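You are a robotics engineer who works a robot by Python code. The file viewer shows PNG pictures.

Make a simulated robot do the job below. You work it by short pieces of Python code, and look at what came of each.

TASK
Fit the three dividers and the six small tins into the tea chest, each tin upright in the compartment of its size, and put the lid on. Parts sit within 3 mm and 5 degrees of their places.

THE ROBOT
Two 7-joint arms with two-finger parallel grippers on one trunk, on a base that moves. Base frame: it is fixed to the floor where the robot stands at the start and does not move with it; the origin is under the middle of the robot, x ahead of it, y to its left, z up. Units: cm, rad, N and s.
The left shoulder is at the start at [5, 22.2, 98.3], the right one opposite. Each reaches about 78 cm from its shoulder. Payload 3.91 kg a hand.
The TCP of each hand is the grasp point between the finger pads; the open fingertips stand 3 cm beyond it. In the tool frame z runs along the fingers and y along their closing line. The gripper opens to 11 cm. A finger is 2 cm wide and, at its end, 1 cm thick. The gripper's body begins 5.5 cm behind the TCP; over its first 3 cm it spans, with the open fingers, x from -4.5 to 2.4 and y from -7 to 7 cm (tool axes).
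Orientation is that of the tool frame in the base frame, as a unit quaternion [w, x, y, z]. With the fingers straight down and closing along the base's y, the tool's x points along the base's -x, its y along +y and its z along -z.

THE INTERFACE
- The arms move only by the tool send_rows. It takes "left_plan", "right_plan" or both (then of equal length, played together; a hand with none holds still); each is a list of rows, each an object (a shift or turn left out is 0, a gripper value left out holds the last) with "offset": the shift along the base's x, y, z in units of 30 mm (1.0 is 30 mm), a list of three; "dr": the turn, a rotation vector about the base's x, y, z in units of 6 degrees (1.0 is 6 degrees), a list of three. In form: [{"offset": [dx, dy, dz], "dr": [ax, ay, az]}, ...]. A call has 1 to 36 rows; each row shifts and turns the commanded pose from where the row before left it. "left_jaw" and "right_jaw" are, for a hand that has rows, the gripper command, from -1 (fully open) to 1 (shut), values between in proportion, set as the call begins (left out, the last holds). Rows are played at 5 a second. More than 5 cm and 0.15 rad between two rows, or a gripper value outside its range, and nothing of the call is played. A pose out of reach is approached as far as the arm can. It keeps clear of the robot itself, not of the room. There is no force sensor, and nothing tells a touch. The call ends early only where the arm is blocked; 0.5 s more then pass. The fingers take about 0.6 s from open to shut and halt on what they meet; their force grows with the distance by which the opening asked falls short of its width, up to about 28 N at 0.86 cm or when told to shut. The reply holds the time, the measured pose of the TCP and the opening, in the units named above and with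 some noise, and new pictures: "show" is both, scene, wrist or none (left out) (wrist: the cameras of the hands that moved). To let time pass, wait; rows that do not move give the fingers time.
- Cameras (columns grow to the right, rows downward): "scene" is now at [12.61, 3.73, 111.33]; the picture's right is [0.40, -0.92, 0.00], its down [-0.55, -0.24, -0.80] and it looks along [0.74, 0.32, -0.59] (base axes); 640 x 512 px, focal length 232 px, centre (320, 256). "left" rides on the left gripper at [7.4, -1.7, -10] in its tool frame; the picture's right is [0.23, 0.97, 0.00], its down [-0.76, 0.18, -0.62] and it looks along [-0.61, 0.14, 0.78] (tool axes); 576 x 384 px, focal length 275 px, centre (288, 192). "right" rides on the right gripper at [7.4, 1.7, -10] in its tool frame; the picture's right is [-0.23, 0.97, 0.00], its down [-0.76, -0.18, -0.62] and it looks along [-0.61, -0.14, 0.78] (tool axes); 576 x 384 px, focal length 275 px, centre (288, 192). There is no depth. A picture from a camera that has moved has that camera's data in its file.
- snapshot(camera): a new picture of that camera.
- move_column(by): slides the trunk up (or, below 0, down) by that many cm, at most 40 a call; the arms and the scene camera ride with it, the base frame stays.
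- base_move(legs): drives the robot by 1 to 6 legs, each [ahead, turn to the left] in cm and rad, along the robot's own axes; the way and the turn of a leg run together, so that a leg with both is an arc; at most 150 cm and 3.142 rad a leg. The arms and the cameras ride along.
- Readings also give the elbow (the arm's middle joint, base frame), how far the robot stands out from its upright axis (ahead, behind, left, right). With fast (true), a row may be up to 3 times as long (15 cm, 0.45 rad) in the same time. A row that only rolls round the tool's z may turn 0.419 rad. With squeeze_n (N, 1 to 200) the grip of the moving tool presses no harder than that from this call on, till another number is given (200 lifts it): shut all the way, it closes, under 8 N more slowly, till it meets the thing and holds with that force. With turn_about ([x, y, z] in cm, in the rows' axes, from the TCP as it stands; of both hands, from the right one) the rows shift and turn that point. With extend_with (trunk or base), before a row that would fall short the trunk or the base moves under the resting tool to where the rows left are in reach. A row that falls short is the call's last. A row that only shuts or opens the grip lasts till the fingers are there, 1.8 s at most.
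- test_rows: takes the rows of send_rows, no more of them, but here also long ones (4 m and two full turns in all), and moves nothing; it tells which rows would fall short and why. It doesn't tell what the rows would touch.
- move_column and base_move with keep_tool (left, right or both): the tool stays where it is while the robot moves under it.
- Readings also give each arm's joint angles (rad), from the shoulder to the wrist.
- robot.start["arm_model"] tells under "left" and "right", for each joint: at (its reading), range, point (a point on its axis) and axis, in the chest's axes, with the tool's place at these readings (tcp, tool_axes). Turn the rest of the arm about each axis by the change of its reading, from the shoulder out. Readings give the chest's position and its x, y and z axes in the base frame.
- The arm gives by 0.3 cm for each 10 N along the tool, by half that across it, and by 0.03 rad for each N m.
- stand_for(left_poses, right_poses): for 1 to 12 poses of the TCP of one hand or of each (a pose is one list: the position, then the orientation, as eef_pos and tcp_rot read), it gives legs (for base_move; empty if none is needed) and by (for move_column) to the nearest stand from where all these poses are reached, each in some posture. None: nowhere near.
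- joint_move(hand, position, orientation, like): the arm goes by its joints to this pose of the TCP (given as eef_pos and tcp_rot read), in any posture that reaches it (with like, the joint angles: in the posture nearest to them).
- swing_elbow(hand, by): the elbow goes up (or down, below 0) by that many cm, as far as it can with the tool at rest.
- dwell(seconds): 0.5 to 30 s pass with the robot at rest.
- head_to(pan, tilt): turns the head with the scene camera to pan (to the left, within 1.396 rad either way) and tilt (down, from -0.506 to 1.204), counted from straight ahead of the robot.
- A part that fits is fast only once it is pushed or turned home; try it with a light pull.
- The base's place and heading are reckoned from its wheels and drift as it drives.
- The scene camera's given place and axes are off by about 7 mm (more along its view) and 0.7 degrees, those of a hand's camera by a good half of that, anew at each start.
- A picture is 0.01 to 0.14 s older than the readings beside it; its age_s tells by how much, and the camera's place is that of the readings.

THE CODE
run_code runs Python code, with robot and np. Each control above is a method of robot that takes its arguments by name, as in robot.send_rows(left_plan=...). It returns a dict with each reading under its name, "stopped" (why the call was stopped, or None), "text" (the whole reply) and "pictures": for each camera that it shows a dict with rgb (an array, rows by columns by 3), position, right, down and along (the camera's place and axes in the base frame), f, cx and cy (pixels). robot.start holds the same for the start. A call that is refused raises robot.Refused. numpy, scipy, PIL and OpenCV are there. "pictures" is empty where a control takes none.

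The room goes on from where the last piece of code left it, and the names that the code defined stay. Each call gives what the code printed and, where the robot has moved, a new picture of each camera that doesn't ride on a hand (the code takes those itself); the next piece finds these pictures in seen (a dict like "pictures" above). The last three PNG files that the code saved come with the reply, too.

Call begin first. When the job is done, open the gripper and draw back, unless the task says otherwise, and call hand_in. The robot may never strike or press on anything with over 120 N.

Request:
begin()

```text
The code runs in /workdir/runs/start0.
time: 0.0
left_eef_pos: [30.8, 30.57, 103.25]
left_tcp_rot: [0.0, -0.001, 1.0, 0.0]
left_grip_width: 10.98
left_joint angles: [-0.002, 2.208, 0.508, 1.946, 2.351, -1.716, 0.607]
left_elbow: [6.67, 45.52, 116.68]
right_eef_pos: [43.05, -0.29, 109.42]
right_tcp_rot: [0.0, 0.0, 1.0, 0.0]
right_grip_width: 11.0
right_joint angles: [2.176, 0.066, -1.44, 1.005, -1.11, 2.011, -2.056]
right_elbow: [29.31, -22.2, 115.88]
trunk travel left (down, up): [-22.5, 25.7]
robot x, y, heading: [-0.1, -0.17, 0.001]
stands out: [47.6, 29.3, 53.0, 29.3]
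chest position: [0.01, 0.03, 98.36]
chest axes: [[1.0, 0.0, 0.0], [0.0, 1.0, 0.0], [0.0, 0.0, 1.0]]
head pan, tilt: [0.408, 0.635]
at 0 s; pictures: scene
```

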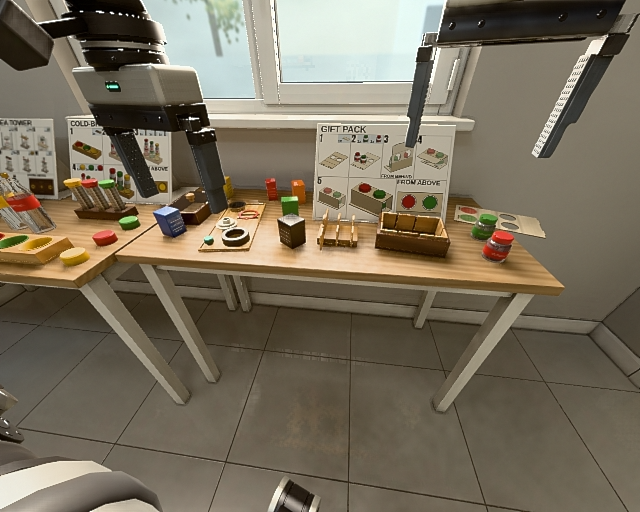

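```python
import json
def summ(d,ind=0):
    for k,v in d.items():
        if isinstance(v,dict):
            print(' '*ind+k+':'); summ(v,ind+2)
        elif isinstance(v,np.ndarray) and v.size>50: print(' '*ind+k,v.shape)
        else: print(' '*ind+k,v)
summ(robot.start)
from PIL import Image
im=Image.fromarray(robot.start['pictures']['scene']['rgb'])
im.crop((130,100,570,300)).resize((1760,800),Image.LANCZOS).save('a.png')
print([m for m in dir(robot) if not m.startswith('_')])
```

```text
stopped None
text time: 0.0
left_eef_pos: [30.8, 30.57, 103.25]
left_tcp_rot: [0.0, -0.001, 1.0, 0.0]
left_grip_width: 10.98
left_joint angles: [-0.002, 2.208, 0.508, 1.946, 2.351, -1.716, 0.607]
left_elbow: [6.67, 45.52, 116.68]
right_eef_pos: [43.05, -0.29, 109.42]
right_tcp_rot: [0.0, 0.0, 1.0, 0.0]
right_grip_width: 11.0
right_joint angles: [2.176, 0.066, -1.44, 1.005, -1.11, 2.011, -2.056]
right_elbow: [29.31, -22.2, 115.88]
trunk travel left (down, up): [-22.5, 25.7]
robot x, y, heading: [-0.1, -0.17, 0.001]
stands out: [47.6, 29.3, 53.0, 29.3]
chest position: [0.01, 0.03, 98.36]
chest axes: [[1.0, 0.0, 0.0], [0.0, 1.0, 0.0], [0.0, 0.0, 1.0]]
head pan, tilt: [0.408, 0.635]
time 0.0
left_eef_pos [30.8, 30.57, 103.25]
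left_tcp_rot [0.0, -0.001, 1.0, 0.0]
left_grip_width 10.98
left_joint angles [-0.002, 2.208, 0.508, 1.946, 2.351, -1.716, 0.607]
left_elbow [6.67, 45.52, 116.68]
right_eef_pos [43.05, -0.29, 109.42]
right_tcp_rot [0.0, 0.0, 1.0, 0.0]
right_grip_width 11.0
right_joint angles [2.176, 0.066, -1.44, 1.005, -1.11, 2.011, -2.056]
right_elbow [29.31, -22.2, 115.88]
trunk travel left (down, up) [-22.5, 25.7]
robot x, y, heading [-0.1, -0.17, 0.001]
stands out [47.6, 29.3, 53.0, 29.3]
chest position [0.01, 0.03, 98.36]
chest axes [[1.0, 0.0, 0.0], [0.0, 1.0, 0.0], [0.0, 0.0, 1.0]]
head pan, tilt [0.408, 0.635]
pictures:
  scene:
    position [ 12.61   3.73 111.33]
    right [ 0.397  -0.9178  0.    ]
    down [-0.545  -0.2357 -0.8046]
    along [ 0.7385  0.3194 -0.5938]
    f 231.5
    cx 320.0
    cy 256.0
    age_s 0.025
    rgb (512, 640, 3)
  right:
    position [ 35.72   1.5  119.57]
    right [2.294e-01 9.733e-01 3.000e-04]
    down [ 0.7615 -0.1798  0.6228]
    along [ 0.6062 -0.1426 -0.7824]
    f 274.7
    cx 288.0
    cy 192.0
    age_s 0.045
    rgb (384, 576, 3)
  left:
    position [ 23.39  29.11 113.4 ]
    right [-2.299e-01  9.733e-01 -1.000e-04]
    down [0.7606 0.1798 0.6238]
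    along [ 0.607   0.1432 -0.7816]
    f 274.7
    cx 288.0
    cy 192.0
    age_s 0.035
    rgb (384, 576, 3)
arm_model:
  left:
    at [-0.00192, 2.20784, 0.50824, 1.94622, 2.35078, -1.71514, 0.60807]
    range [[-1.15192, 2.96706], [-0.40143, 2.56563], [-2.56563, 2.56563], [0.03491, 2.51327], [-2.86234, 2.86234], [-2.00713, 2.00713], [-3.00197, 3.00197]]
    point [[5.0, 15.78, 0.0], [5.0, 22.22, 0.0], [5.01, 29.4, 5.31], [6.78, 45.57, 18.48], [14.92, 41.65, 21.2], [30.84, 30.61, 24.03], [30.85, 30.61, 18.53]]
    axis [[0.0, -1.0, 0.0], [1.0, 0.0, -0.002], [-0.0012, -0.8039, -0.5948], [0.4853, 0.5196, -0.7032], [-0.813, 0.564, -0.1444], [-0.5699, -0.8217, -0.0004], [-0.0006, 0.0, 1.0]]
    slides [False, False, False, False, False, False, False]
    tcp [30.85, 30.61, 5.03]
    tool_axes [[-1.0, -0.0017, -0.0006], [-0.0017, 1.0, 0.0], [0.0006, 0.0, -1.0]]
  right:
    at [2.1759, 0.06545, -1.44042, 1.00514, -1.1102, 2.00992, -2.05635]
    range [[-1.15192, 2.96706], [-0.40143, 2.56563], [-2.56563, 2.56563], [0.03491, 2.51327], [-2.86234, 2.86234], [-2.00713, 2.00713], [-3.00197, 3.00197]]
    point [[5.0, -15.78, 0.0], [5.0, -22.22, 0.0], [12.33, -22.81, 5.07], [29.38, -22.19, 17.18], [34.68, -15.99, 21.91], [42.96, -0.32, 30.24], [42.96, -0.32, 24.74]]
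    axis [[0.0, -1.0, 0.0], [0.5688, 0.0, -0.8225], [0.8207, -0.0655, 0.5676], [-0.571, -0.1297, 0.8106], [0.4225, 0.8002, 0.4257], [-0.8843, 0.4669, 0.0001], [0.0002, 0.0005, -1.0]]
    slides [False, False, False, False, False, False, False]
    tcp [42.96, -0.31, 11.24]
    tool_axes [[-1.0, 0.0002, -0.0002], [0.0002, 1.0, 0.0005], [0.0002, 0.0005, -1.0]]
['Refused', 'start']
at 0 s; pictures: a.png
```

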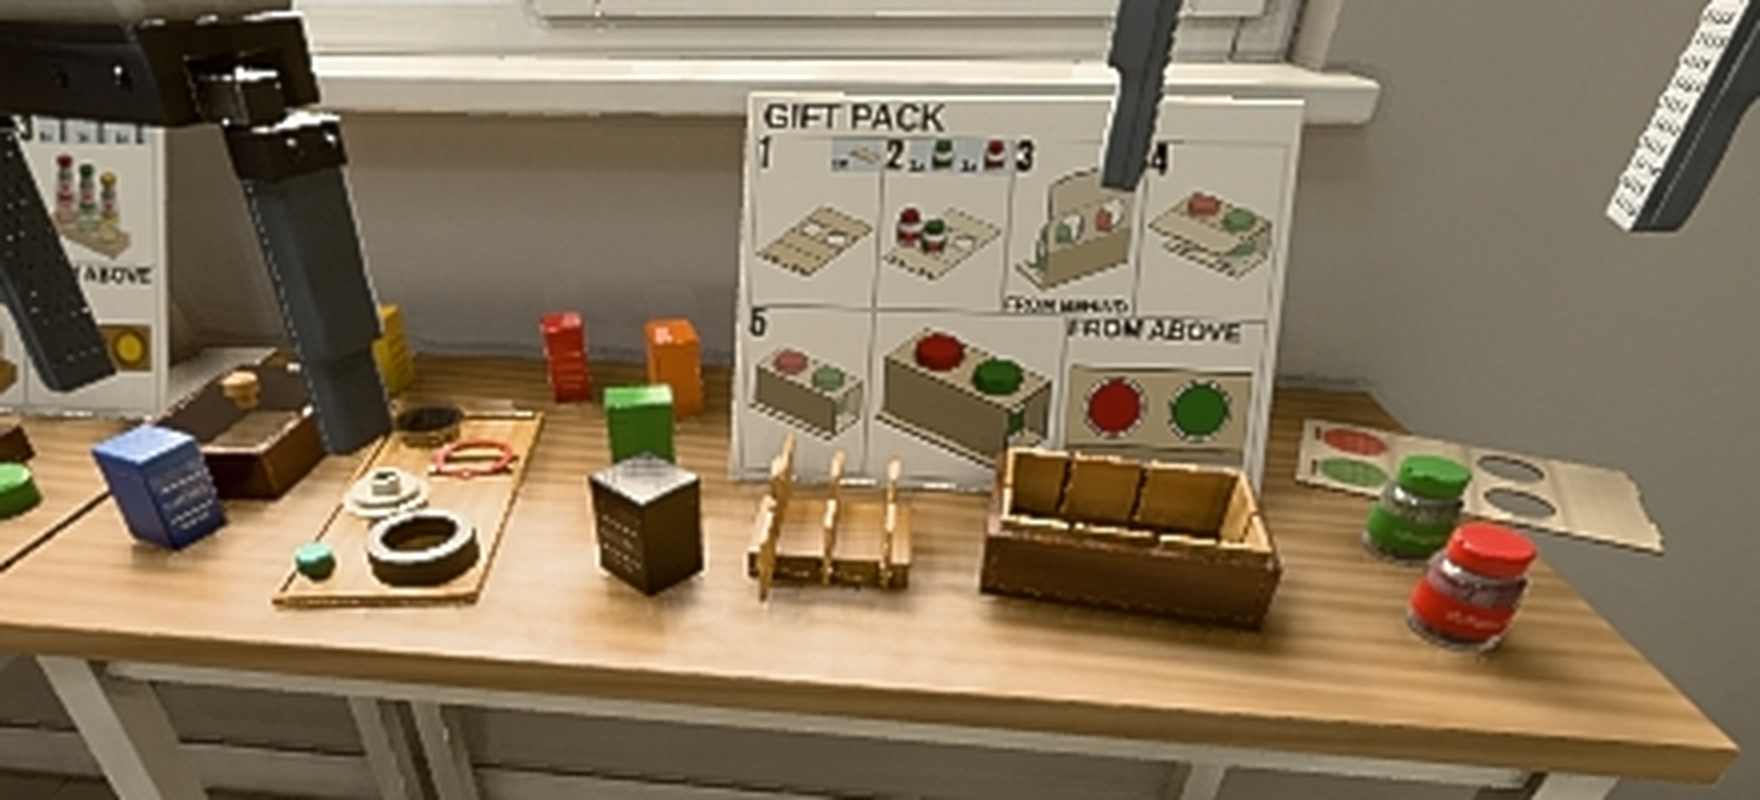

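```python
for c in ['left','right']:
    Image.fromarray(robot.start['pictures'][c]['rgb']).resize((1152,768),Image.LANCZOS).save(c+'.png')
```

```text
at 0 s; pictures: left.png, right.png
```

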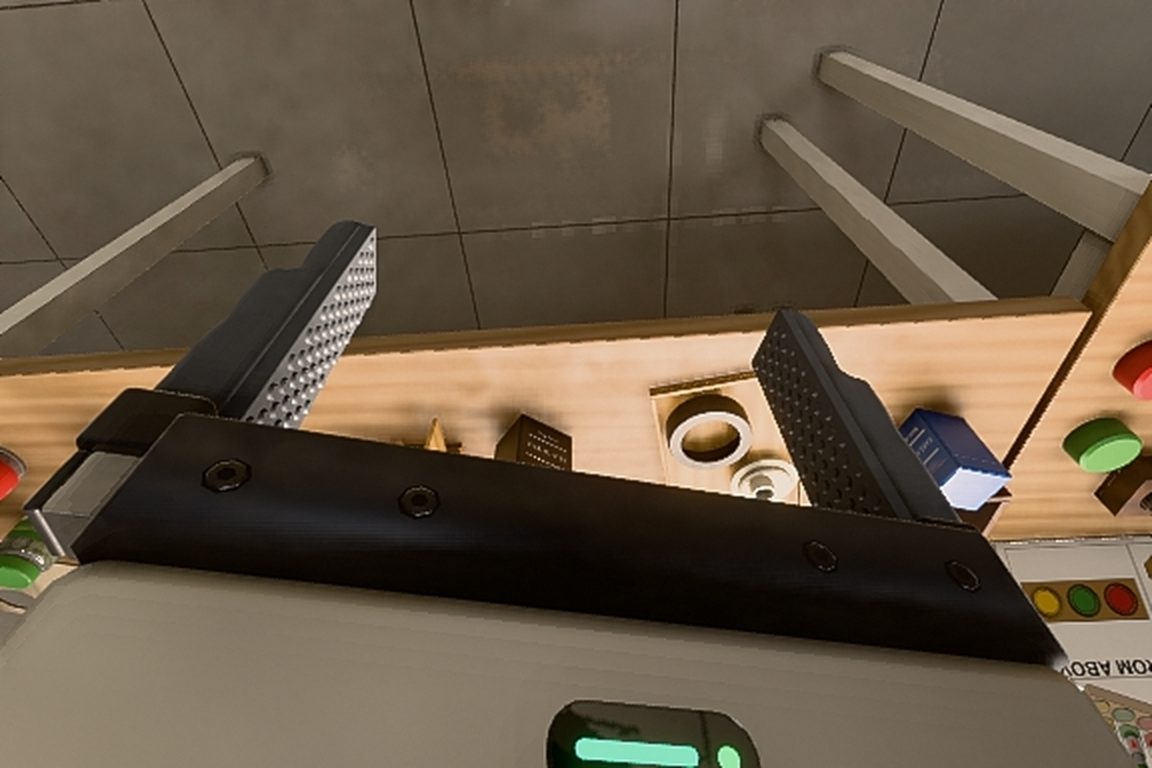

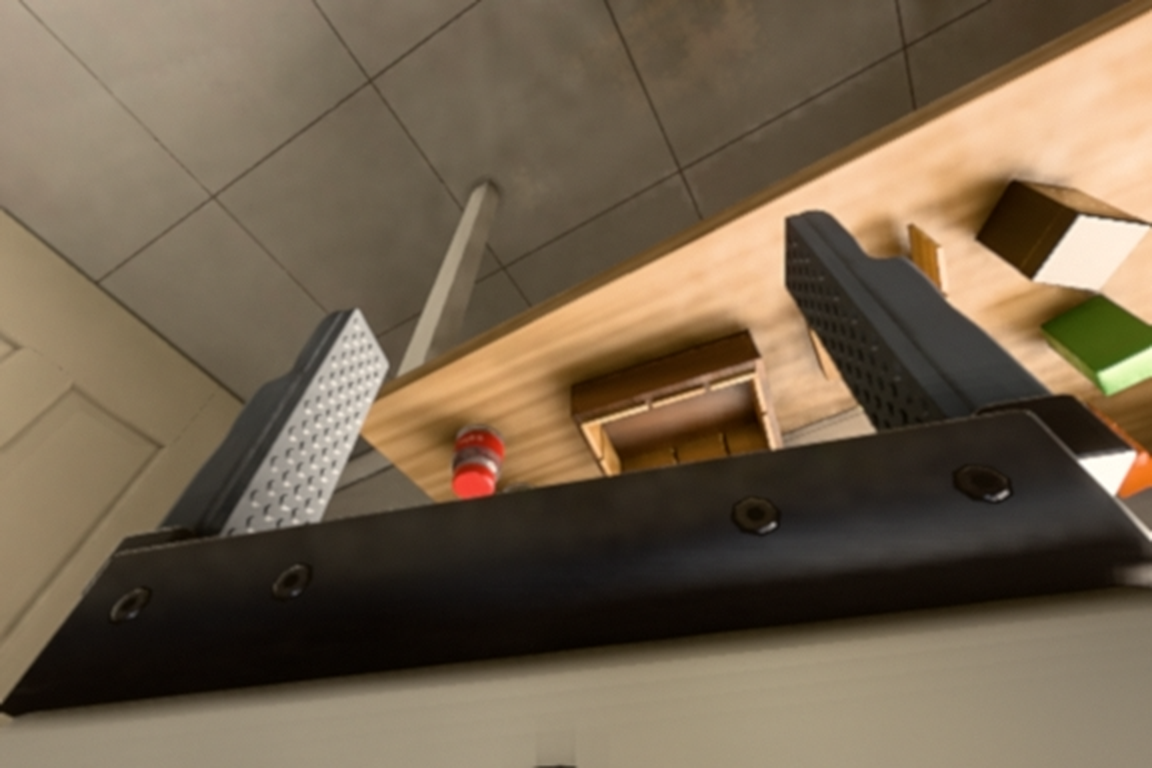

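```python
import cv2, time
from scipy.spatial.transform import Rotation as Rot
np.set_printoptions(precision=2,suppress=True,linewidth=160)
def ray(p,u,v):
    d=np.array(p['along'])+(u-p['cx'])/p['f']*np.array(p['right'])+(v-p['cy'])/p['f']*np.array(p['down'])
    return np.array(p['position'],float),d/np.linalg.norm(d)
def onz(p,u,v,z):
    o,d=ray(p,u,v); return o+d*(z-o[2])/d[2]
def proj(p,X):
    X=np.array(X,float)-np.array(p['position'])
    z=X@np.array(p['along'])
    return np.stack([p['cx']+p['f']*(X@np.array(p['right']))/z,p['cy']+p['f']*(X@np.array(p['down']))/z],-1)
def tri(obs):
    A=np.zeros((3,3));b=np.zeros(3)
    for p,u,v in obs:
        o,d=ray(p,u,v);M=np.eye(3)-np.outer(d,d);A+=M;b+=M@o
    X=np.linalg.solve(A,b)
    return X,[np.round(proj(p,X)-[u,v],1).tolist() for p,u,v in obs]
S0=robot.start['pictures']
print(tri([(S0['scene'],293,248),(S0['left'],262,206.5),(S0['right'],506.5,90)]))
print(tri([(S0['scene'],375,247),(S0['right'],374,165)]))
print(tri([(S0['scene'],199,250.5),(S0['left'],378,187)]))
```

```text
(array([58.1 , 32.06, 74.86]), [[-1.6, 0.3], [-1.2, 0.9], [-1.8, 0.7]])
(array([67.39, 10.88, 75.26]), [[-0.2, -0.1], [-0.3, -0.0]])
(array([44.45, 49.  , 79.19]), [[3.7, -3.3], [4.2, -6.3]])
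at 0 s; pictures: none, as the robot has not moved
```

```python
p=S0['scene']
def c2(u,v): return (130+u/4,100+v/4)
for n,(u,v) in dict(edgeL=(116,254),edgeR=(564,286),backR=c2(1368,393),chestFL=c2(982,590),chestFR=c2(1260,628),rackFL=c2(750,580),rackFR=c2(905,588),black=c2(652,592),blue=c2(175,548),red=c2(572,402),orange=c2(690,415),yellow=c2(400,392),lid=c2(275,497),boardL=c2(732,480),boardR=c2(1260,497),trayFL=c2(275,602),trayFR=c2(478,602),trayBR=c2(545,418),redjar=c2(1460,645)).items():
    print(n,onz(p,u,v,75))
```

```text
edgeL [36.96 73.7  75.  ]
edgeR [ 69.15 -31.58  75.  ]
backR [117.52 -17.01  75.  ]
chestFL [67.58 10.68 75.  ]
chestFR [70.43 -7.05 75.  ]
rackFL [62.32 26.   75.  ]
rackFR [65.69 15.67 75.  ]
black [58.25 31.63 75.  ]
blue [49.26 66.96 75.  ]
red [84.07 54.68 75.  ]
orange [85.9  42.68 75.  ]
yellow [79.37 71.84 75.  ]
lid [58.1  66.29 75.  ]
boardL [75.49 33.48 75.  ]
boardR [89.83 -7.08 75.  ]
trayFL [46.97 54.66 75.  ]
trayFR [52.47 41.95 75.  ]
trayBR [79.84 54.96 75.  ]
redjar [ 73.53 -18.81  75.  ]
at 0 s; pictures: none, as the robot has not moved
```

```python
r=robot.head_to(pan=0.0,tilt=1.2)
Image.fromarray(r['pictures']['scene']['rgb']).save('h1.png'); print(r['text'])
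print({k:v for k,v in r['pictures']['scene'].items() if k!='rgb'})
r=robot.head_to(pan=1.2,tilt=0.6)
Image.fromarray(r['pictures']['scene']['rgb']).save('h2.png')
r=robot.head_to(pan=-0.9,tilt=0.6)
Image.fromarray(r['pictures']['scene']['rgb']).save('h3.png')
r=robot.head_to(pan=0.3,tilt=0.6)
```

```text
time: 1.4
left_eef_pos: [30.8, 30.57, 103.25]
left_tcp_rot: [0.0, -0.001, 1.0, 0.0]
left_grip_width: 10.98
left_joint angles: [-0.002, 2.208, 0.508, 1.946, 2.351, -1.716, 0.607]
left_elbow: [6.67, 45.52, 116.68]
right_eef_pos: [43.05, -0.29, 109.42]
right_tcp_rot: [0.0, 0.0, 1.0, 0.0]
right_grip_width: 11.0
right_joint angles: [2.176, 0.066, -1.44, 1.005, -1.11, 2.011, -2.056]
right_elbow: [29.31, -22.2, 115.88]
trunk travel left (down, up): [-22.5, 25.7]
robot x, y, heading: [-0.1, -0.17, 0.001]
stands out: [47.6, 29.3, 53.0, 29.3]
chest position: [0.01, 0.03, 98.36]
chest axes: [[1.0, 0.0, 0.0], [0.0, 1.0, 0.0], [0.0, 0.0, 1.0]]
head pan, tilt: [0.0, 1.201]
{'position': array([  9.88,  -0.  , 106.9 ]), 'right': array([ 0., -1.,  0.]), 'down': array([-0.93, -0.  , -0.36]), 'along': array([ 0.36,  0.  , -0.93]), 'f': 231.5, 'cx': 320.0, 'cy': 256.0, 'age_s': 0.042}
at 7 s; pictures: scene, h1.png, h2.png, h3.png
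```

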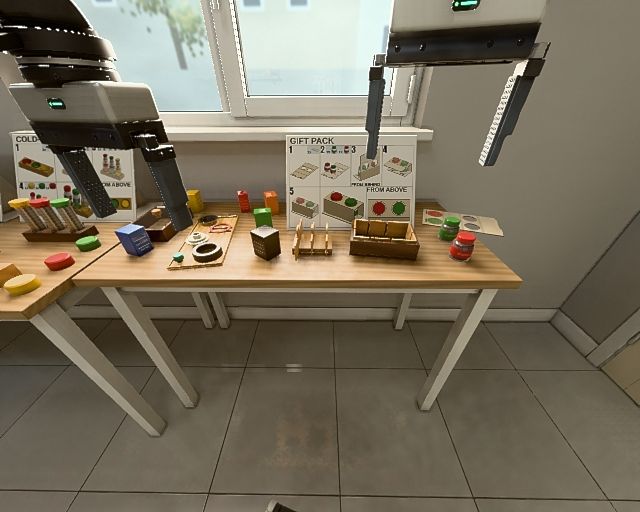

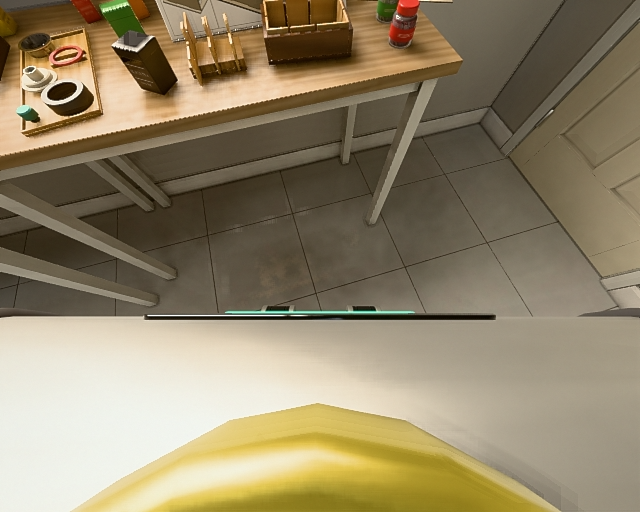

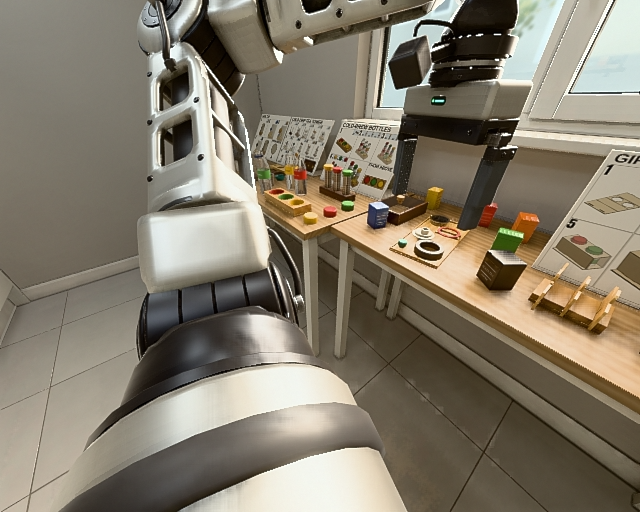

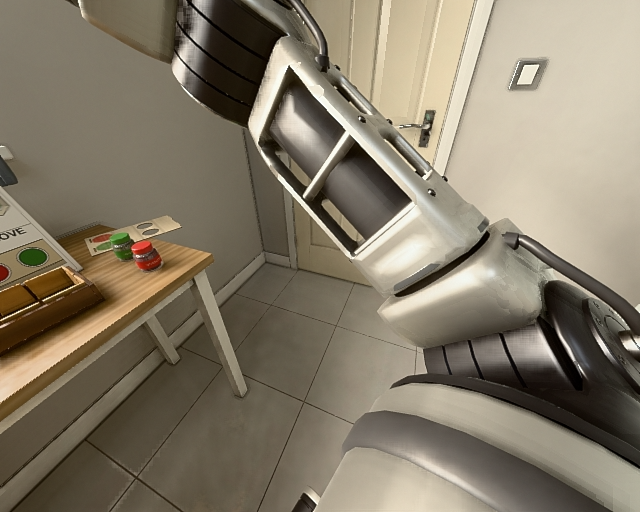

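```python
LAST={'r':r}
def Q2R(q): return Rot.from_quat([q[1],q[2],q[3],q[0]])
def R2Q(R):
    q=R.as_quat(); return [float(q[3]),float(q[0]),float(q[1]),float(q[2])]
RD=Q2R([0,0,1,0])
def Rz(a): return Rot.from_rotvec([0,0,a])
def down(yaw,pitch=0): # yaw of the look-ahead direction; pitch>0 leans the fingers ahead
    return Rz(yaw)*Rot.from_rotvec([0,-pitch,0])*RD
def upd(r):
    LAST['r']=r; return r
def pose(h='left',r=None):
    r=r or LAST['r']; return np.array(r[h+'_eef_pos'],float),Q2R(r[h+'_tcp_rot'])
def rows_between(p0,R0,p1,R1,step=2.0,astep=0.1,nmin=1):
    dp=np.array(p1,float)-p0; rv=(R1*R0.inv()).as_rotvec()
    n=max(nmin,int(np.ceil(np.linalg.norm(dp)/step)),int(np.ceil(np.linalg.norm(rv)/astep)))
    return [{'offset':(dp/n/3).tolist(),'dr':(rv/n/np.radians(6)).tolist()} for _ in range(n)]
def send(h,rows,**kw):
    for i in range(0,len(rows),36):
        r=upd(robot.send_rows(**{h+'_plan':rows[i:i+36]},**kw))
        if r['stopped']: print('STOPPED',r['stopped']); break
    return r
def test(h,p1,R1):
    p0,R0=pose(h)
    return robot.test_rows(**{h+'_plan':rows_between(p0,R0,p1,R1,step=4,astep=0.14)})
def st(r=None):
    r=r or LAST['r']
    for k in ['time','left_eef_pos','left_tcp_rot','left_grip_width','left_joint angles','left_elbow','robot x, y, heading','chest position']: print(k,r[k],end='; ')
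    print()
r=upd(robot.move_column(by=10))
print(test('right',[22,-40,112],down(0))['text'])
```

```text
right hand would fall short: row 10, 11, 12 (row 10: joint 1, 6 at its end (1 is at the shoulder); short by 1.7 cm and 0.0 rad; another posture of the arm reaches the last pose; with extend_with the robot looks for a place from which the rows are in reach)
at 9 s; pictures: scene
```

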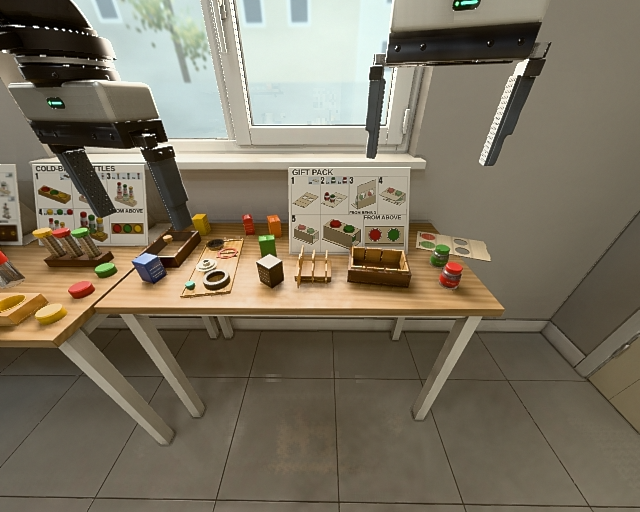

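```python
r=upd(robot.joint_move(hand='right',position=[26,-38,112],orientation=R2Q(down(0))))
print(r['text'])
```

```text
time: 13.5
left_eef_pos: [30.87, 30.72, 113.43]
left_tcp_rot: [0.0, -0.001, 1.0, 0.0]
left_grip_width: 10.98
left_joint angles: [-0.002, 2.206, 0.506, 1.948, 2.349, -1.714, 0.607]
left_elbow: [6.66, 45.56, 126.93]
right_eef_pos: [25.92, -38.07, 112.0]
right_tcp_rot: [0.0, -0.001, 1.0, 0.002]
right_grip_width: 11.0
right_joint angles: [0.452, 2.066, 0.082, 2.012, -0.894, 1.843, -2.702]
right_elbow: [0.46, -48.38, 122.21]
trunk travel left (down, up): [-32.5, 15.7]
robot x, y, heading: [-0.1, -0.17, 0.001]
stands out: [35.6, 29.3, 53.1, 55.6]
chest position: [-0.0, 0.06, 108.42]
chest axes: [[1.0, 0.0, 0.0], [0.0, 1.0, 0.0], [0.0, 0.0, 1.0]]
head pan, tilt: [0.3, 0.6]
at 14 s; pictures: scene
```

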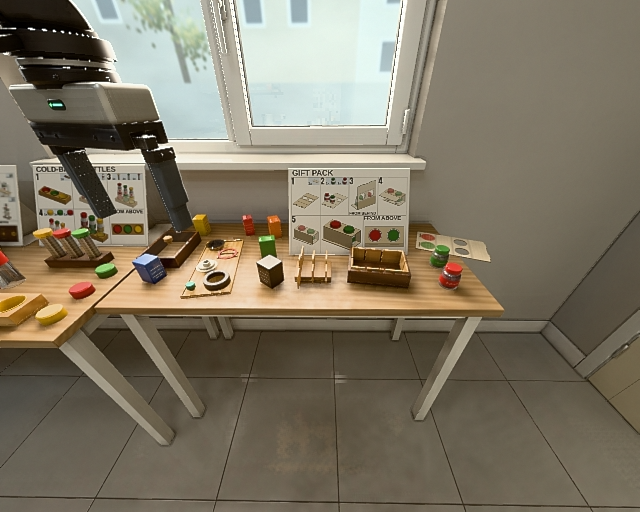

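```python
TH=0.297
N=np.array([np.cos(TH),np.sin(TH),0]);T=np.array([-np.sin(TH),np.cos(TH),0]);Z=np.array([0,0,1.])
def nt(X): X=np.array(X); return np.array([X@N,X@T,X@Z]).T
def W(n,t,z): return n*N+t*T+z*Z
p=seen['scene']
for u,v in [(418,421),(198,417),(167,445)]: print(nt(onz(p,u,v,0)))
for u,v in [(95,307),(504,308)]: print(nt(onz(p,u,v,75)))
r=upd(robot.base_move(legs=[[0,0.04],[29,0],[0,TH-0.04]]))
print(r['text']); print(nt([*r['robot x, y, heading'][:2],0]))
r=upd(robot.head_to(pan=0.25,tilt=0.8))
```

```text
[ 57.99 -45.69   0.  ]
[59.3  55.32  0.  ]
[48.84 63.91 -0.  ]
[56.97 59.78 75.  ]
[ 56.91 -50.49  75.  ]
time: 17.0
left_eef_pos: [49.25, 39.35, 113.27]
left_tcp_rot: [-0.001, -0.144, 0.99, 0.0]
left_grip_width: 10.98
left_joint angles: [-0.002, 2.206, 0.506, 1.95, 2.349, -1.712, 0.609]
left_elbow: [22.04, 46.86, 126.73]
right_eef_pos: [64.17, -27.78, 112.12]
right_tcp_rot: [0.0, -0.145, 0.989, 0.002]
right_grip_width: 11.0
right_joint angles: [0.456, 2.063, 0.079, 2.012, -0.897, 1.843, -2.7]
right_elbow: [42.94, -45.08, 122.04]
trunk travel left (down, up): [-32.6, 15.7]
robot x, y, heading: [28.63, 1.05, 0.289]
stands out: [35.6, 29.3, 53.1, 55.6]
chest position: [28.48, 1.3, 108.45]
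chest axes: [[0.9586, 0.2848, 0.0], [-0.2848, 0.9586, -0.0001], [-0.0001, 0.0, 1.0]]
head pan, tilt: [0.3, 0.6]
[27.68 -7.37  0.  ]
at 18 s; pictures: scene
```

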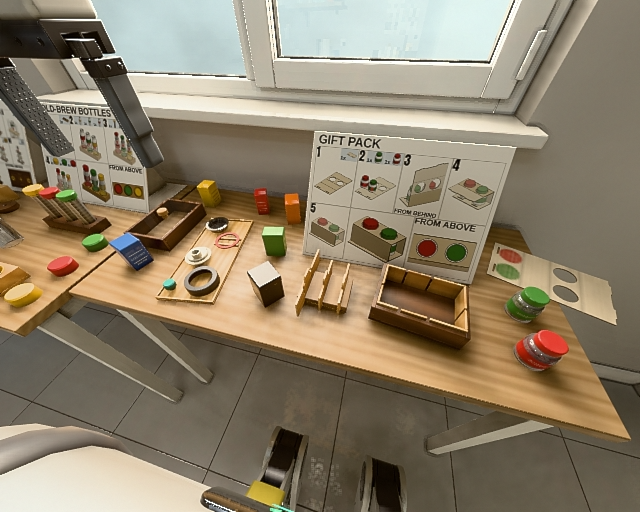

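```python
def crop(p,box,s=4,name='a.png',grid=0):
    im=Image.fromarray(p['rgb'] if isinstance(p,dict) else p).crop(box)
    im=im.resize((int(im.width*s),int(im.height*s)),Image.BICUBIC)
    if name: im.save(name)
    return im
S1=seen['scene']
crop(S1,(240,230,490,360),6,'a.png')
crop(S1,(90,170,320,310),6,'b.png')
```

```text
at 18 s; pictures: a.png, b.png
```

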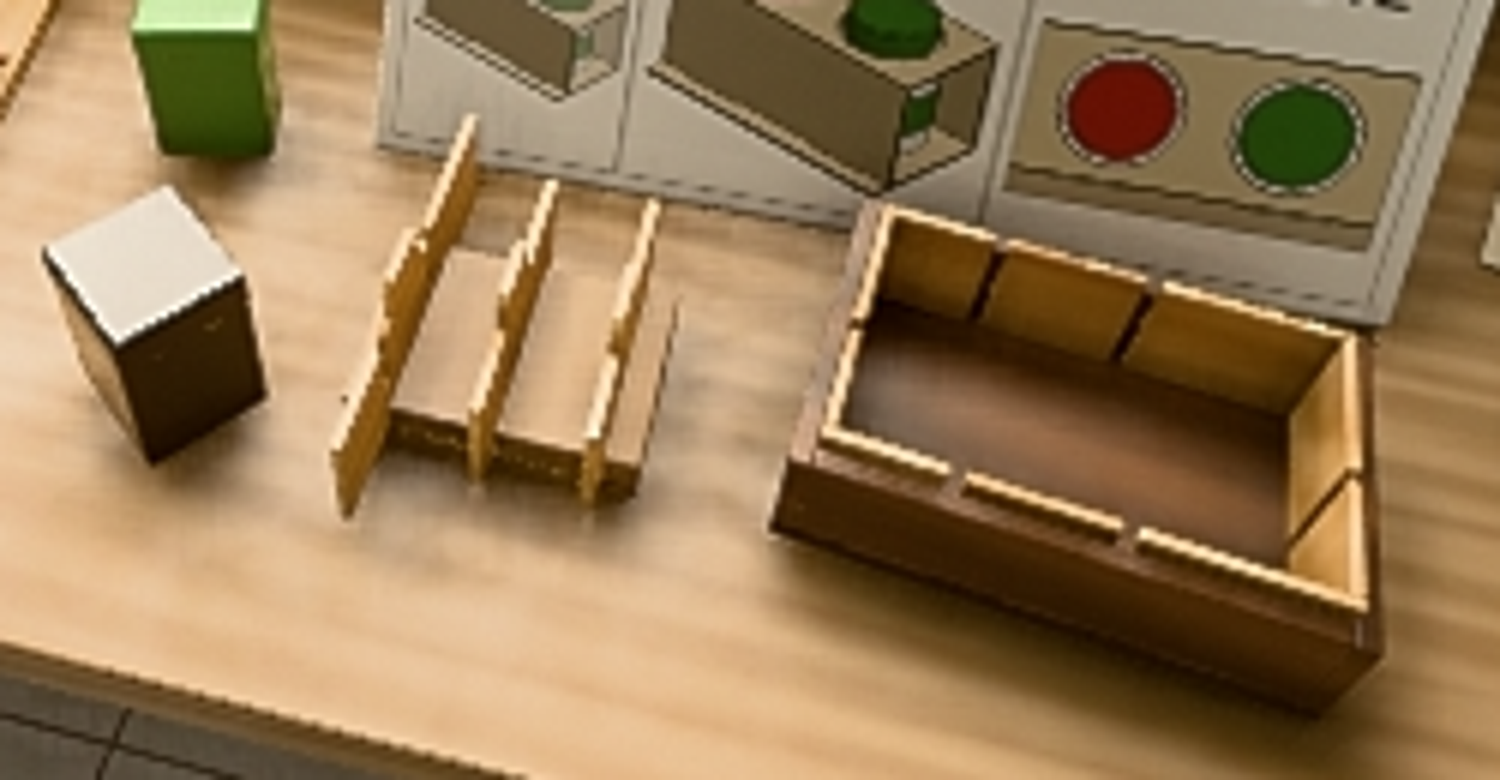

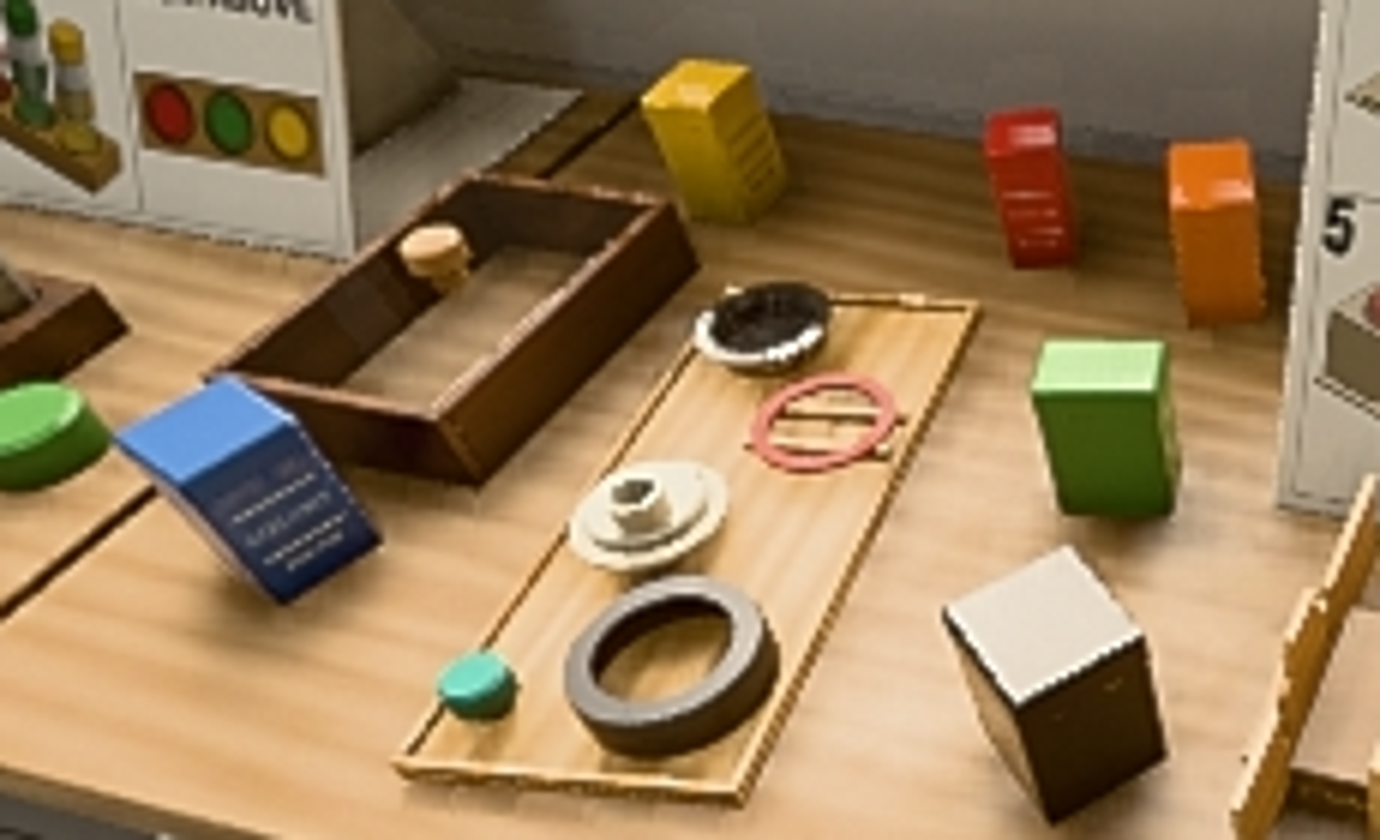

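```python
r=upd(robot.base_move(legs=[[7,0.008]]))
print(r['stopped'],r['robot x, y, heading'],nt([*r['robot x, y, heading'][:2],0]))
print(nt(pose()[0]))
print(test('left',W(70,-15,102),down(TH))['text'])
```

```text
None [35.32, 3.16, 0.296] [34.7  -7.31  0.  ]
[ 65.42  23.45 113.27]
left hand would fall short: row 7, 8, 9, 10, 11 (row 7: joint 2 at its end (1 is at the shoulder); short by 3.1 cm and 0.0 rad; another posture of the arm reaches the last pose; with extend_with the robot looks for a place from which the rows are in reach)
at 19 s; pictures: scene
```

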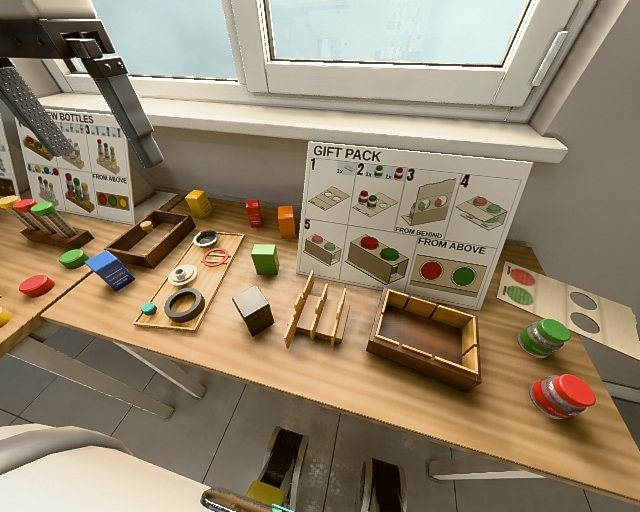

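```python
from scipy.optimize import least_squares
AM=robot.start['arm_model']
def fk(q,h='left',pts=False):
    m=AM[h]; P=np.array(m['point'],float);A=np.array(m['axis'],float);A/=np.linalg.norm(A,axis=1)[:,None]
    R=np.eye(3);t=np.zeros(3);out=[]
    for i in range(7):
        out.append(R@P[i]+t)
        Ri=cv2.Rodrigues(A[i]*(q[i]-m['at'][i]))[0]
        t=t+R@(P[i]-Ri@P[i]); R=R@Ri
    p=R@np.array(m['tcp'])+t; Rt=R@np.array(m['tool_axes']).T
    return (p,Rt,out) if pts else (p,Rt)
def chest(r=None):
    r=r or LAST['r']; return np.array(r['chest position'],float),np.array(r['chest axes'],float).T
def fkw(q,h='left',r=None):
    c,Rc=chest(r);p,R=fk(q,h);return c+Rc@p,Rc@R
print(fkw(LAST['r']['left_joint angles'])[0],pose()[0])
LIM=np.array(AM['left']['range'])
def ik(p,R,q0,h='left',ch=None,w=0.02):
    c,Rc=ch or chest(); pl=Rc.T@(np.array(p)-c); Rl=Rc.T@R.as_matrix()
    mid=LIM.mean(1);half=(LIM[:,1]-LIM[:,0])/2
    def f(q):
        pp,RR=fk(q,h)
        m=np.minimum(q-LIM[:,0],LIM[:,1]-q)
        return np.r_[(pp-pl),20*cv2.Rodrigues(RR@Rl.T)[0].ravel(),w*3*np.maximum(0,0.6-m)**2*3,w*0.1*(q-q0)]
    s=least_squares(f,np.clip(q0,LIM[:,0]+.01,LIM[:,1]-.01),bounds=(LIM[:,0],LIM[:,1]),max_nfev=80)
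    q=s.x;return q,np.linalg.norm(s.fun[:6]),np.minimum(q-LIM[:,0],LIM[:,1]-q).min()
def iks(p,R,h='left',ch=None,n=14):
    rng=np.random.default_rng(0);res=[]
    for i in range(n):
        q,e,m=ik(p,R,rng.uniform(LIM[:,0],LIM[:,1]),h,ch)
        if e<0.1 and not any(np.abs(q-x[0]).max()<0.5 for x in res): res.append((q,m))
    c,Rc=ch or chest()
    for q,m in sorted(res,key=lambda x:-x[1]): print('   ',q,'margin %.2f'%m,'elbow',nt(c+Rc@fk(q,h,True)[2][3]))
    return res
for nm,(P,yaw) in dict(chest=(W(72,-18,82),TH),chestHi=(W(72,-18,100),TH),chest90=(W(72,-18,82),TH-np.pi/2),rack=(W(72,2,82),TH)).items():
    print(nm); iks(P,down(yaw))
```

```text
[ 55.73  41.64 113.31] [ 55.69  41.57 113.27]
chest
    [ 1.3  -0.08 -1.52  1.43 -1.85  1.61 -1.64] margin 0.32 elbow [ 68.04  10.59 100.57]
    [ 1.65 -0.14 -1.91  1.43  1.71 -1.24  1.53] margin 0.27 elbow [ 68.81   9.2  110.16]
chestHi
    [ 1.89 -0.09 -1.57  1.39  1.89 -1.6   1.48] margin 0.31 elbow [ 67.61  10.51 117.64]
    [ 1.94 -0.09 -1.63  1.39 -1.2   1.55 -1.67] margin 0.31 elbow [ 67.17  10.46 118.86]
chest90
    [ 1.34 -0.08 -1.57  1.43  1.34 -1.56 -0.06] margin 0.32 elbow [ 68.35  10.63 101.76]
    [ 1.98 -0.32 -2.28  1.43 -0.92  0.89  2.93] margin 0.07 elbow [ 65.62   4.25 118.24]
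    [ 1.01 -0.15 -1.2   1.43 -2.21  1.87  2.94] margin 0.07 elbow [64.73  8.92 93.56]
rack
    [ 1.3   0.59 -1.52  1.97 -1.82  1.57 -1.76] margin 0.44 elbow [ 64.58  29.88 101.6 ]
    [ 1.27  0.58 -1.48  1.97  1.31 -1.6   1.37] margin 0.41 elbow [ 64.37  29.85 100.79]
at 19 s; pictures: none, as the robot has not moved
```

```python
def chs(n,t,hd,z=108.4): return (W(n,t,z),Rz(TH+hd).as_matrix())
ch=chs(34.7,-7.3,-0.3)
q0=np.array([1.3,0.2,-1.5,1.6,1.5,-1.6,1.4])
for nm,(P,yaw) in dict(chest=((72,-18,81),0),chestR=((72,-25,81),0),chestHi=((72,-18,100),0),chest90=((72,-18,82),-1.57),chestm90=((72,-18,82),1.57),rack=((72,2,82),0),black=((68,13,81),0.6),blue=((69,49,81),0.6),lid=((84,46,80),0),red=((97,27,80),0),orange=((96,16,80),0),yellow=((99,45,80),0.6)).items():
    q,e,m=ik(W(*P),down(TH+yaw),q0,ch=ch); print(nm,q,'err %.2f margin %.2f'%(e,m),'elbow',nt(ch[0]+ch[1]@fk(q,'left',True)[2][3]))
```

```text
chest [ 1.29  0.3  -1.53  1.74  1.3  -1.57  1.73] err 0.00 margin 0.43 elbow [ 74.74  10.74 100.44]
chestR [ 1.32  0.06 -1.55  1.46  1.33 -1.55  1.7 ] err 0.00 margin 0.46 elbow [ 73.66   3.81 101.15]
chestHi [ 1.9   0.29 -1.6   1.71  1.9  -1.59  1.72] err 0.00 margin 0.42 elbow [ 74.29  10.76 117.84]
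chest90 [ 1.46  0.29 -1.69  1.75  1.44 -1.44  0.2 ] err 0.00 margin 0.56 elbow [ 75.6   10.37 104.94]
chestm90 [ 0.82  0.15 -0.95  1.74  0.83 -2.01  3.  ] err 1.10 margin 0.00 elbow [68.26  8.5  88.89]
rack [ 1.23  1.01 -1.48  2.25  1.31 -1.53  1.53] err 0.00 margin 0.27 elbow [ 68.98  30.66 102.75]
black [ 1.15  1.49 -1.54  2.45  1.25 -1.36  1.9 ] err 0.00 margin 0.06 elbow [ 58.58  39.46 106.7 ]
blue [ 1.68  2.08 -1.89  1.58  1.51 -1.35  0.42] err 0.00 margin 0.48 elbow [ 41.75  41.9  106.36]
lid [ 1.52  1.55 -1.87  1.14  1.72 -1.25 -0.14] err 0.00 margin 0.69 elbow [ 57.1   40.15 107.69]
red [ 1.44  1.04 -1.72  0.96  1.67 -1.32  0.21] err 0.00 margin 0.69 elbow [ 69.26  31.01 105.93]
orange [ 1.36  0.94 -1.55  1.18  1.51 -1.39  0.54] err 0.00 margin 0.62 elbow [ 70.69  28.78 104.41]
yellow [ 1.36  0.9  -1.79  0.14  1.93 -1.29  0.12] err 3.05 margin 0.10 elbow [ 71.15  27.88 103.75]
at 19 s; pictures: none, as the robot has not moved
```

```python
r=upd(robot.base_move(legs=[[0,-0.27]]))
print(r['stopped'],r['robot x, y, heading'])
r=upd(robot.move_column(by=5))
print(nt(pose()[0]),r['chest position'])
Pg=W(70,-5,112)
q,e,m=ik(Pg,down(TH),q0); print(q,e,m)
qc=np.array(r['left_joint angles'])
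for s in np.linspace(0,1,9):
    qq=qc+(q-qc)*s; c,Rc=chest(); pp,RR,pts=fk(qq,'left',True); print(nt(c+Rc@pp),nt(c+Rc@pts[3]),nt(c+Rc@pts[5]))
```

```text
None [34.97, 3.16, 0.035]
[ 72.4   14.29 118.3 ] [35.22, 3.29, 113.18]
[ 2.29  0.65 -1.75  1.98  2.19 -1.59  1.56] 1.9087501202023093e-05 0.41675788661862145
[ 72.48  14.34 118.16] [ 53.12  35.05 131.66] [ 72.46  14.33 137.16]
[ 72.52  18.47 116.92] [ 50.53  39.24 126.32] [ 72.13  22.41 135.5 ]
[ 72.96  19.2  114.51] [ 50.74  41.43 120.27] [ 72.79  26.86 131.9 ]
[ 73.81  16.55 112.45] [ 53.64  41.54 115.16] [ 74.73  26.9  128.36]
[ 74.33  11.46 111.63] [ 58.37  39.77 112.39] [ 77.    22.89 126.57]
[ 73.76   5.42 111.89] [ 63.54  36.56 112.77] [ 78.06  16.07 127.02]
[ 72.14  -0.04 112.34] [ 67.65  32.47 116.31] [ 76.91   8.15 128.8 ]
[ 70.44  -3.74 112.28] [ 69.38  28.05 122.24] [ 73.77   0.72 130.45]
[ 70.  -5. 112.] [ 67.97  23.75 129.27] [ 70.01  -4.99 131.  ]
at 22 s; pictures: scene
```

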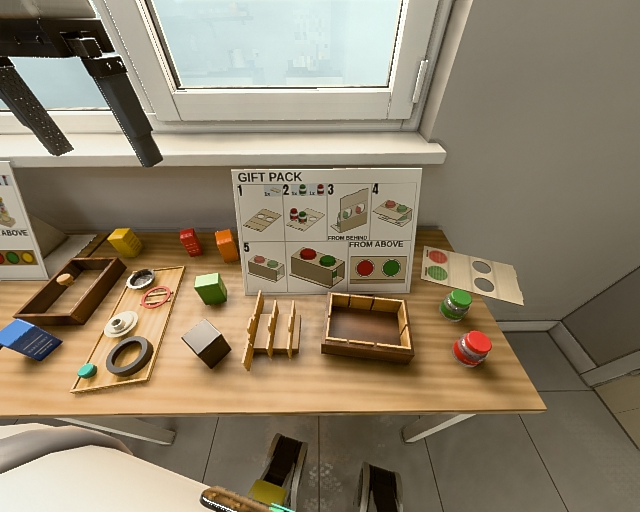

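```python
S2=seen['scene']
r=upd(robot.joint_move(hand='left',position=Pg.tolist(),orientation=R2Q(down(TH)),like=q.tolist()))
print(r['stopped']); st()
VIEWS=[]
def snap(cam='left',name='l.png',s=2,keep=True):
    r=upd(robot.snapshot(camera=cam)); p=r['pictures'][cam]
    if cam!='scene':
        p['tcp'],p['R']=pose(cam); p['grip']=r[cam+'_grip_width']
    p['base']=r['robot x, y, heading']; p['q']=r['left_joint angles']
    if keep and cam=='left': VIEWS.append(p); p['id']=len(VIEWS)-1
    if name: crop(p,(0,0,p['rgb'].shape[1],p['rgb'].shape[0]),s,name)
    return p
p=snap(); print(LAST['r']['text'])
```

```text
Traceback (most recent call last):
  File "code14", line 3, in <module>
    r=upd(robot.joint_move(hand='left',position=Pg.tolist(),orientation=R2Q(down(TH)),like=q.tolist()))
          ~~~~~~~~~~~~~~~~^^^^^^^^^^^^^^^^^^^^^^^^^^^^^^^^^^^^^^^^^^^^^^^^^^^^^^^^^^^^^^^^^^^^^^^^^^^^
Refused: it found no way there; nothing moved
at 22 s; pictures: scene
```

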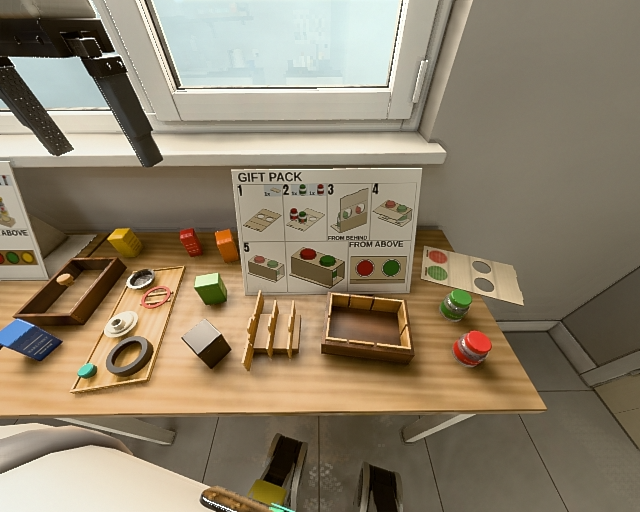

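```python
VIEWS=[]
def snap(cam='left',name='l.png',s=2,keep=True):
    r=upd(robot.snapshot(camera=cam)); p=r['pictures'][cam]
    if cam!='scene':
        p['tcp'],p['R']=pose(cam); p['grip']=r[cam+'_grip_width']
    p['base']=r['robot x, y, heading']; p['q']=r['left_joint angles']
    if keep and cam=='left': VIEWS.append(p); p['id']=len(VIEWS)-1
    if name: crop(p,(0,0,p['rgb'].shape[1],p['rgb'].shape[0]),s,name)
    return p
for P in [(72,14,105),(74,0,105),(72,-18,100),(72,-18,85),(72,-25,85)]:
    print(P,test('left',W(*P),down(TH))['text'])
p=snap(); st()
```

```text
(72, 14, 105) every row is in reach
(74, 0, 105) every row is in reach
(72, -18, 100) left hand would fall short: row 7, 8, 9, 10 (row 7: joint 1, 2 at its end (1 is at the shoulder); short by 0.5 cm and 0.0 rad; another posture of the arm reaches the last pose; with extend_with the robot looks for a place from which the rows are in reach)
(72, -18, 85) left hand would fall short: row 8, 9, 10, 11, 12 (row 8: joint 1, 2 at its end (1 is at the shoulder); short by 0.3 cm and 0.0 rad; another posture of the arm reaches the last pose; with extend_with the robot looks for a place from which the rows are in reach)
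(72, -25, 85) left hand would fall short: row 8, 9, 10, 11, 12, 13 (row 8: joint 1, 2 at its end (1 is at the shoulder); short by 2.9 cm and 0.017 rad; another posture of the arm reaches the last pose; with extend_with the robot looks for a place from which the rows are in reach)
Traceback (most recent call last):
  File "code15", line 13, in <module>
    p=snap(); st()
  File "code15", line 6, in snap
    p['tcp'],p['R']=pose(cam); p['grip']=r[cam+'_grip_width']
                    ~~~~^^^^^
  File "code6", line 13, in pose
    r=r or LAST['r']; return np.array(r[h+'_eef_pos'],float),Q2R(r[h+'_tcp_rot'])
                                      ~^^^^^^^^^^^^^^
KeyError: 'left_eef_pos'
at 22 s; pictures: scene
```

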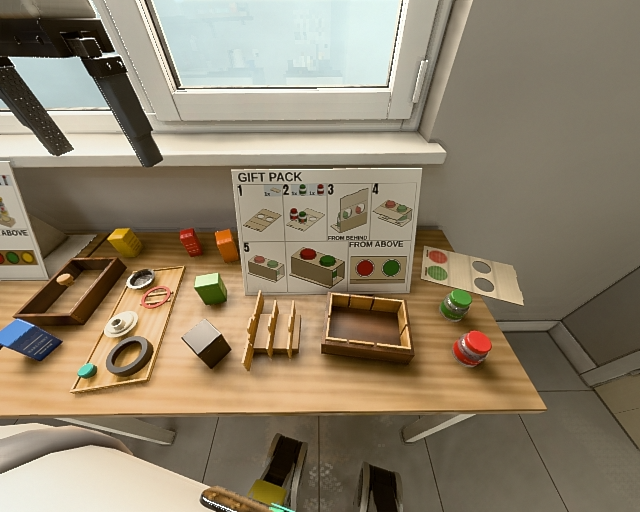

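```python
print(LAST['r'].keys(), LAST['r']['text'])
def upd(r):
    if 'left_eef_pos' in r: LAST['r']=r
    return r
r=upd(robot.dwell(seconds=0.5)); st()
p0,R0=pose()
r=send('left',rows_between(p0,R0,W(76,16,106),down(TH)),show='wrist'); st(); print(nt(pose()[0]),nt(r['left_elbow']))
p=snap()
```

```text
dict_keys(['stopped', 'text', 'taken', 'pictures']) taken
time 22.6; left_eef_pos [65.04, 34.84, 118.34]; left_tcp_rot [0.0, -0.016, 1.0, 0.0]; left_grip_width 10.98; left_joint angles [-0.002, 2.208, 0.506, 1.944, 2.351, -1.714, 0.606]; left_elbow [40.3, 48.65, 131.71]; robot x, y, heading [34.97, 3.15, 0.033]; chest position [35.22, 3.28, 113.18]; 
time 24.4; left_eef_pos [68.09, 37.62, 106.01]; left_tcp_rot [-0.001, -0.148, 0.989, 0.002]; left_grip_width 10.98; left_joint angles [-0.145, 2.105, 0.29, 2.079, 2.091, -1.421, 0.848]; left_elbow [42.71, 51.55, 128.35]; robot x, y, heading [34.97, 3.15, 0.033]; chest position [35.22, 3.28, 113.18]; 
[ 76.12  16.05 106.01] [ 55.93  36.79 128.35]
Traceback (most recent call last):
  File "code16", line 9, in <module>
    p=snap()
  File "code15", line 6, in snap
    p['tcp'],p['R']=pose(cam); p['grip']=r[cam+'_grip_width']
                                         ~^^^^^^^^^^^^^^^^^^^
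KeyError: 'left_grip_width'
at 24 s; pictures: scene
```

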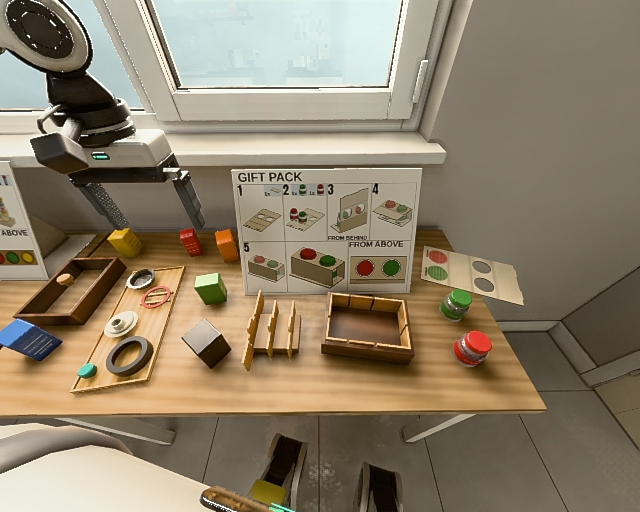

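```python
def snap(cam='left',name='l.png',s=2,keep=True):
    p=robot.snapshot(camera=cam)['pictures'][cam]; r=LAST['r']
    if cam!='scene':
        p['tcp'],p['R']=pose(cam); p['grip']=r[cam+'_grip_width']
    p['base']=r['robot x, y, heading']; p['q']=r['left_joint angles']
    if keep and cam=='left': VIEWS.append(p); p['id']=len(VIEWS)-1
    if name: crop(p,(0,0,p['rgb'].shape[1],p['rgb'].shape[0]),s,name)
    return p
p=snap()
r=upd(robot.swing_elbow(hand='left',by=-16)); print(r['stopped']); st(); print(nt(r['left_elbow']))
```

```text
None
time 26.4; left_eef_pos [68.09, 37.64, 106.01]; left_tcp_rot [0.001, -0.148, 0.989, 0.001]; left_grip_width 10.98; left_joint angles [-1.087, 1.791, 1.466, 2.079, 1.847, -1.84, 1.023]; left_elbow [45.79, 54.59, 116.84]; robot x, y, heading [34.97, 3.16, 0.033]; chest position [35.23, 3.3, 113.13]; 
[ 59.76  38.8  116.84]
at 26 s; pictures: scene, l.png
```

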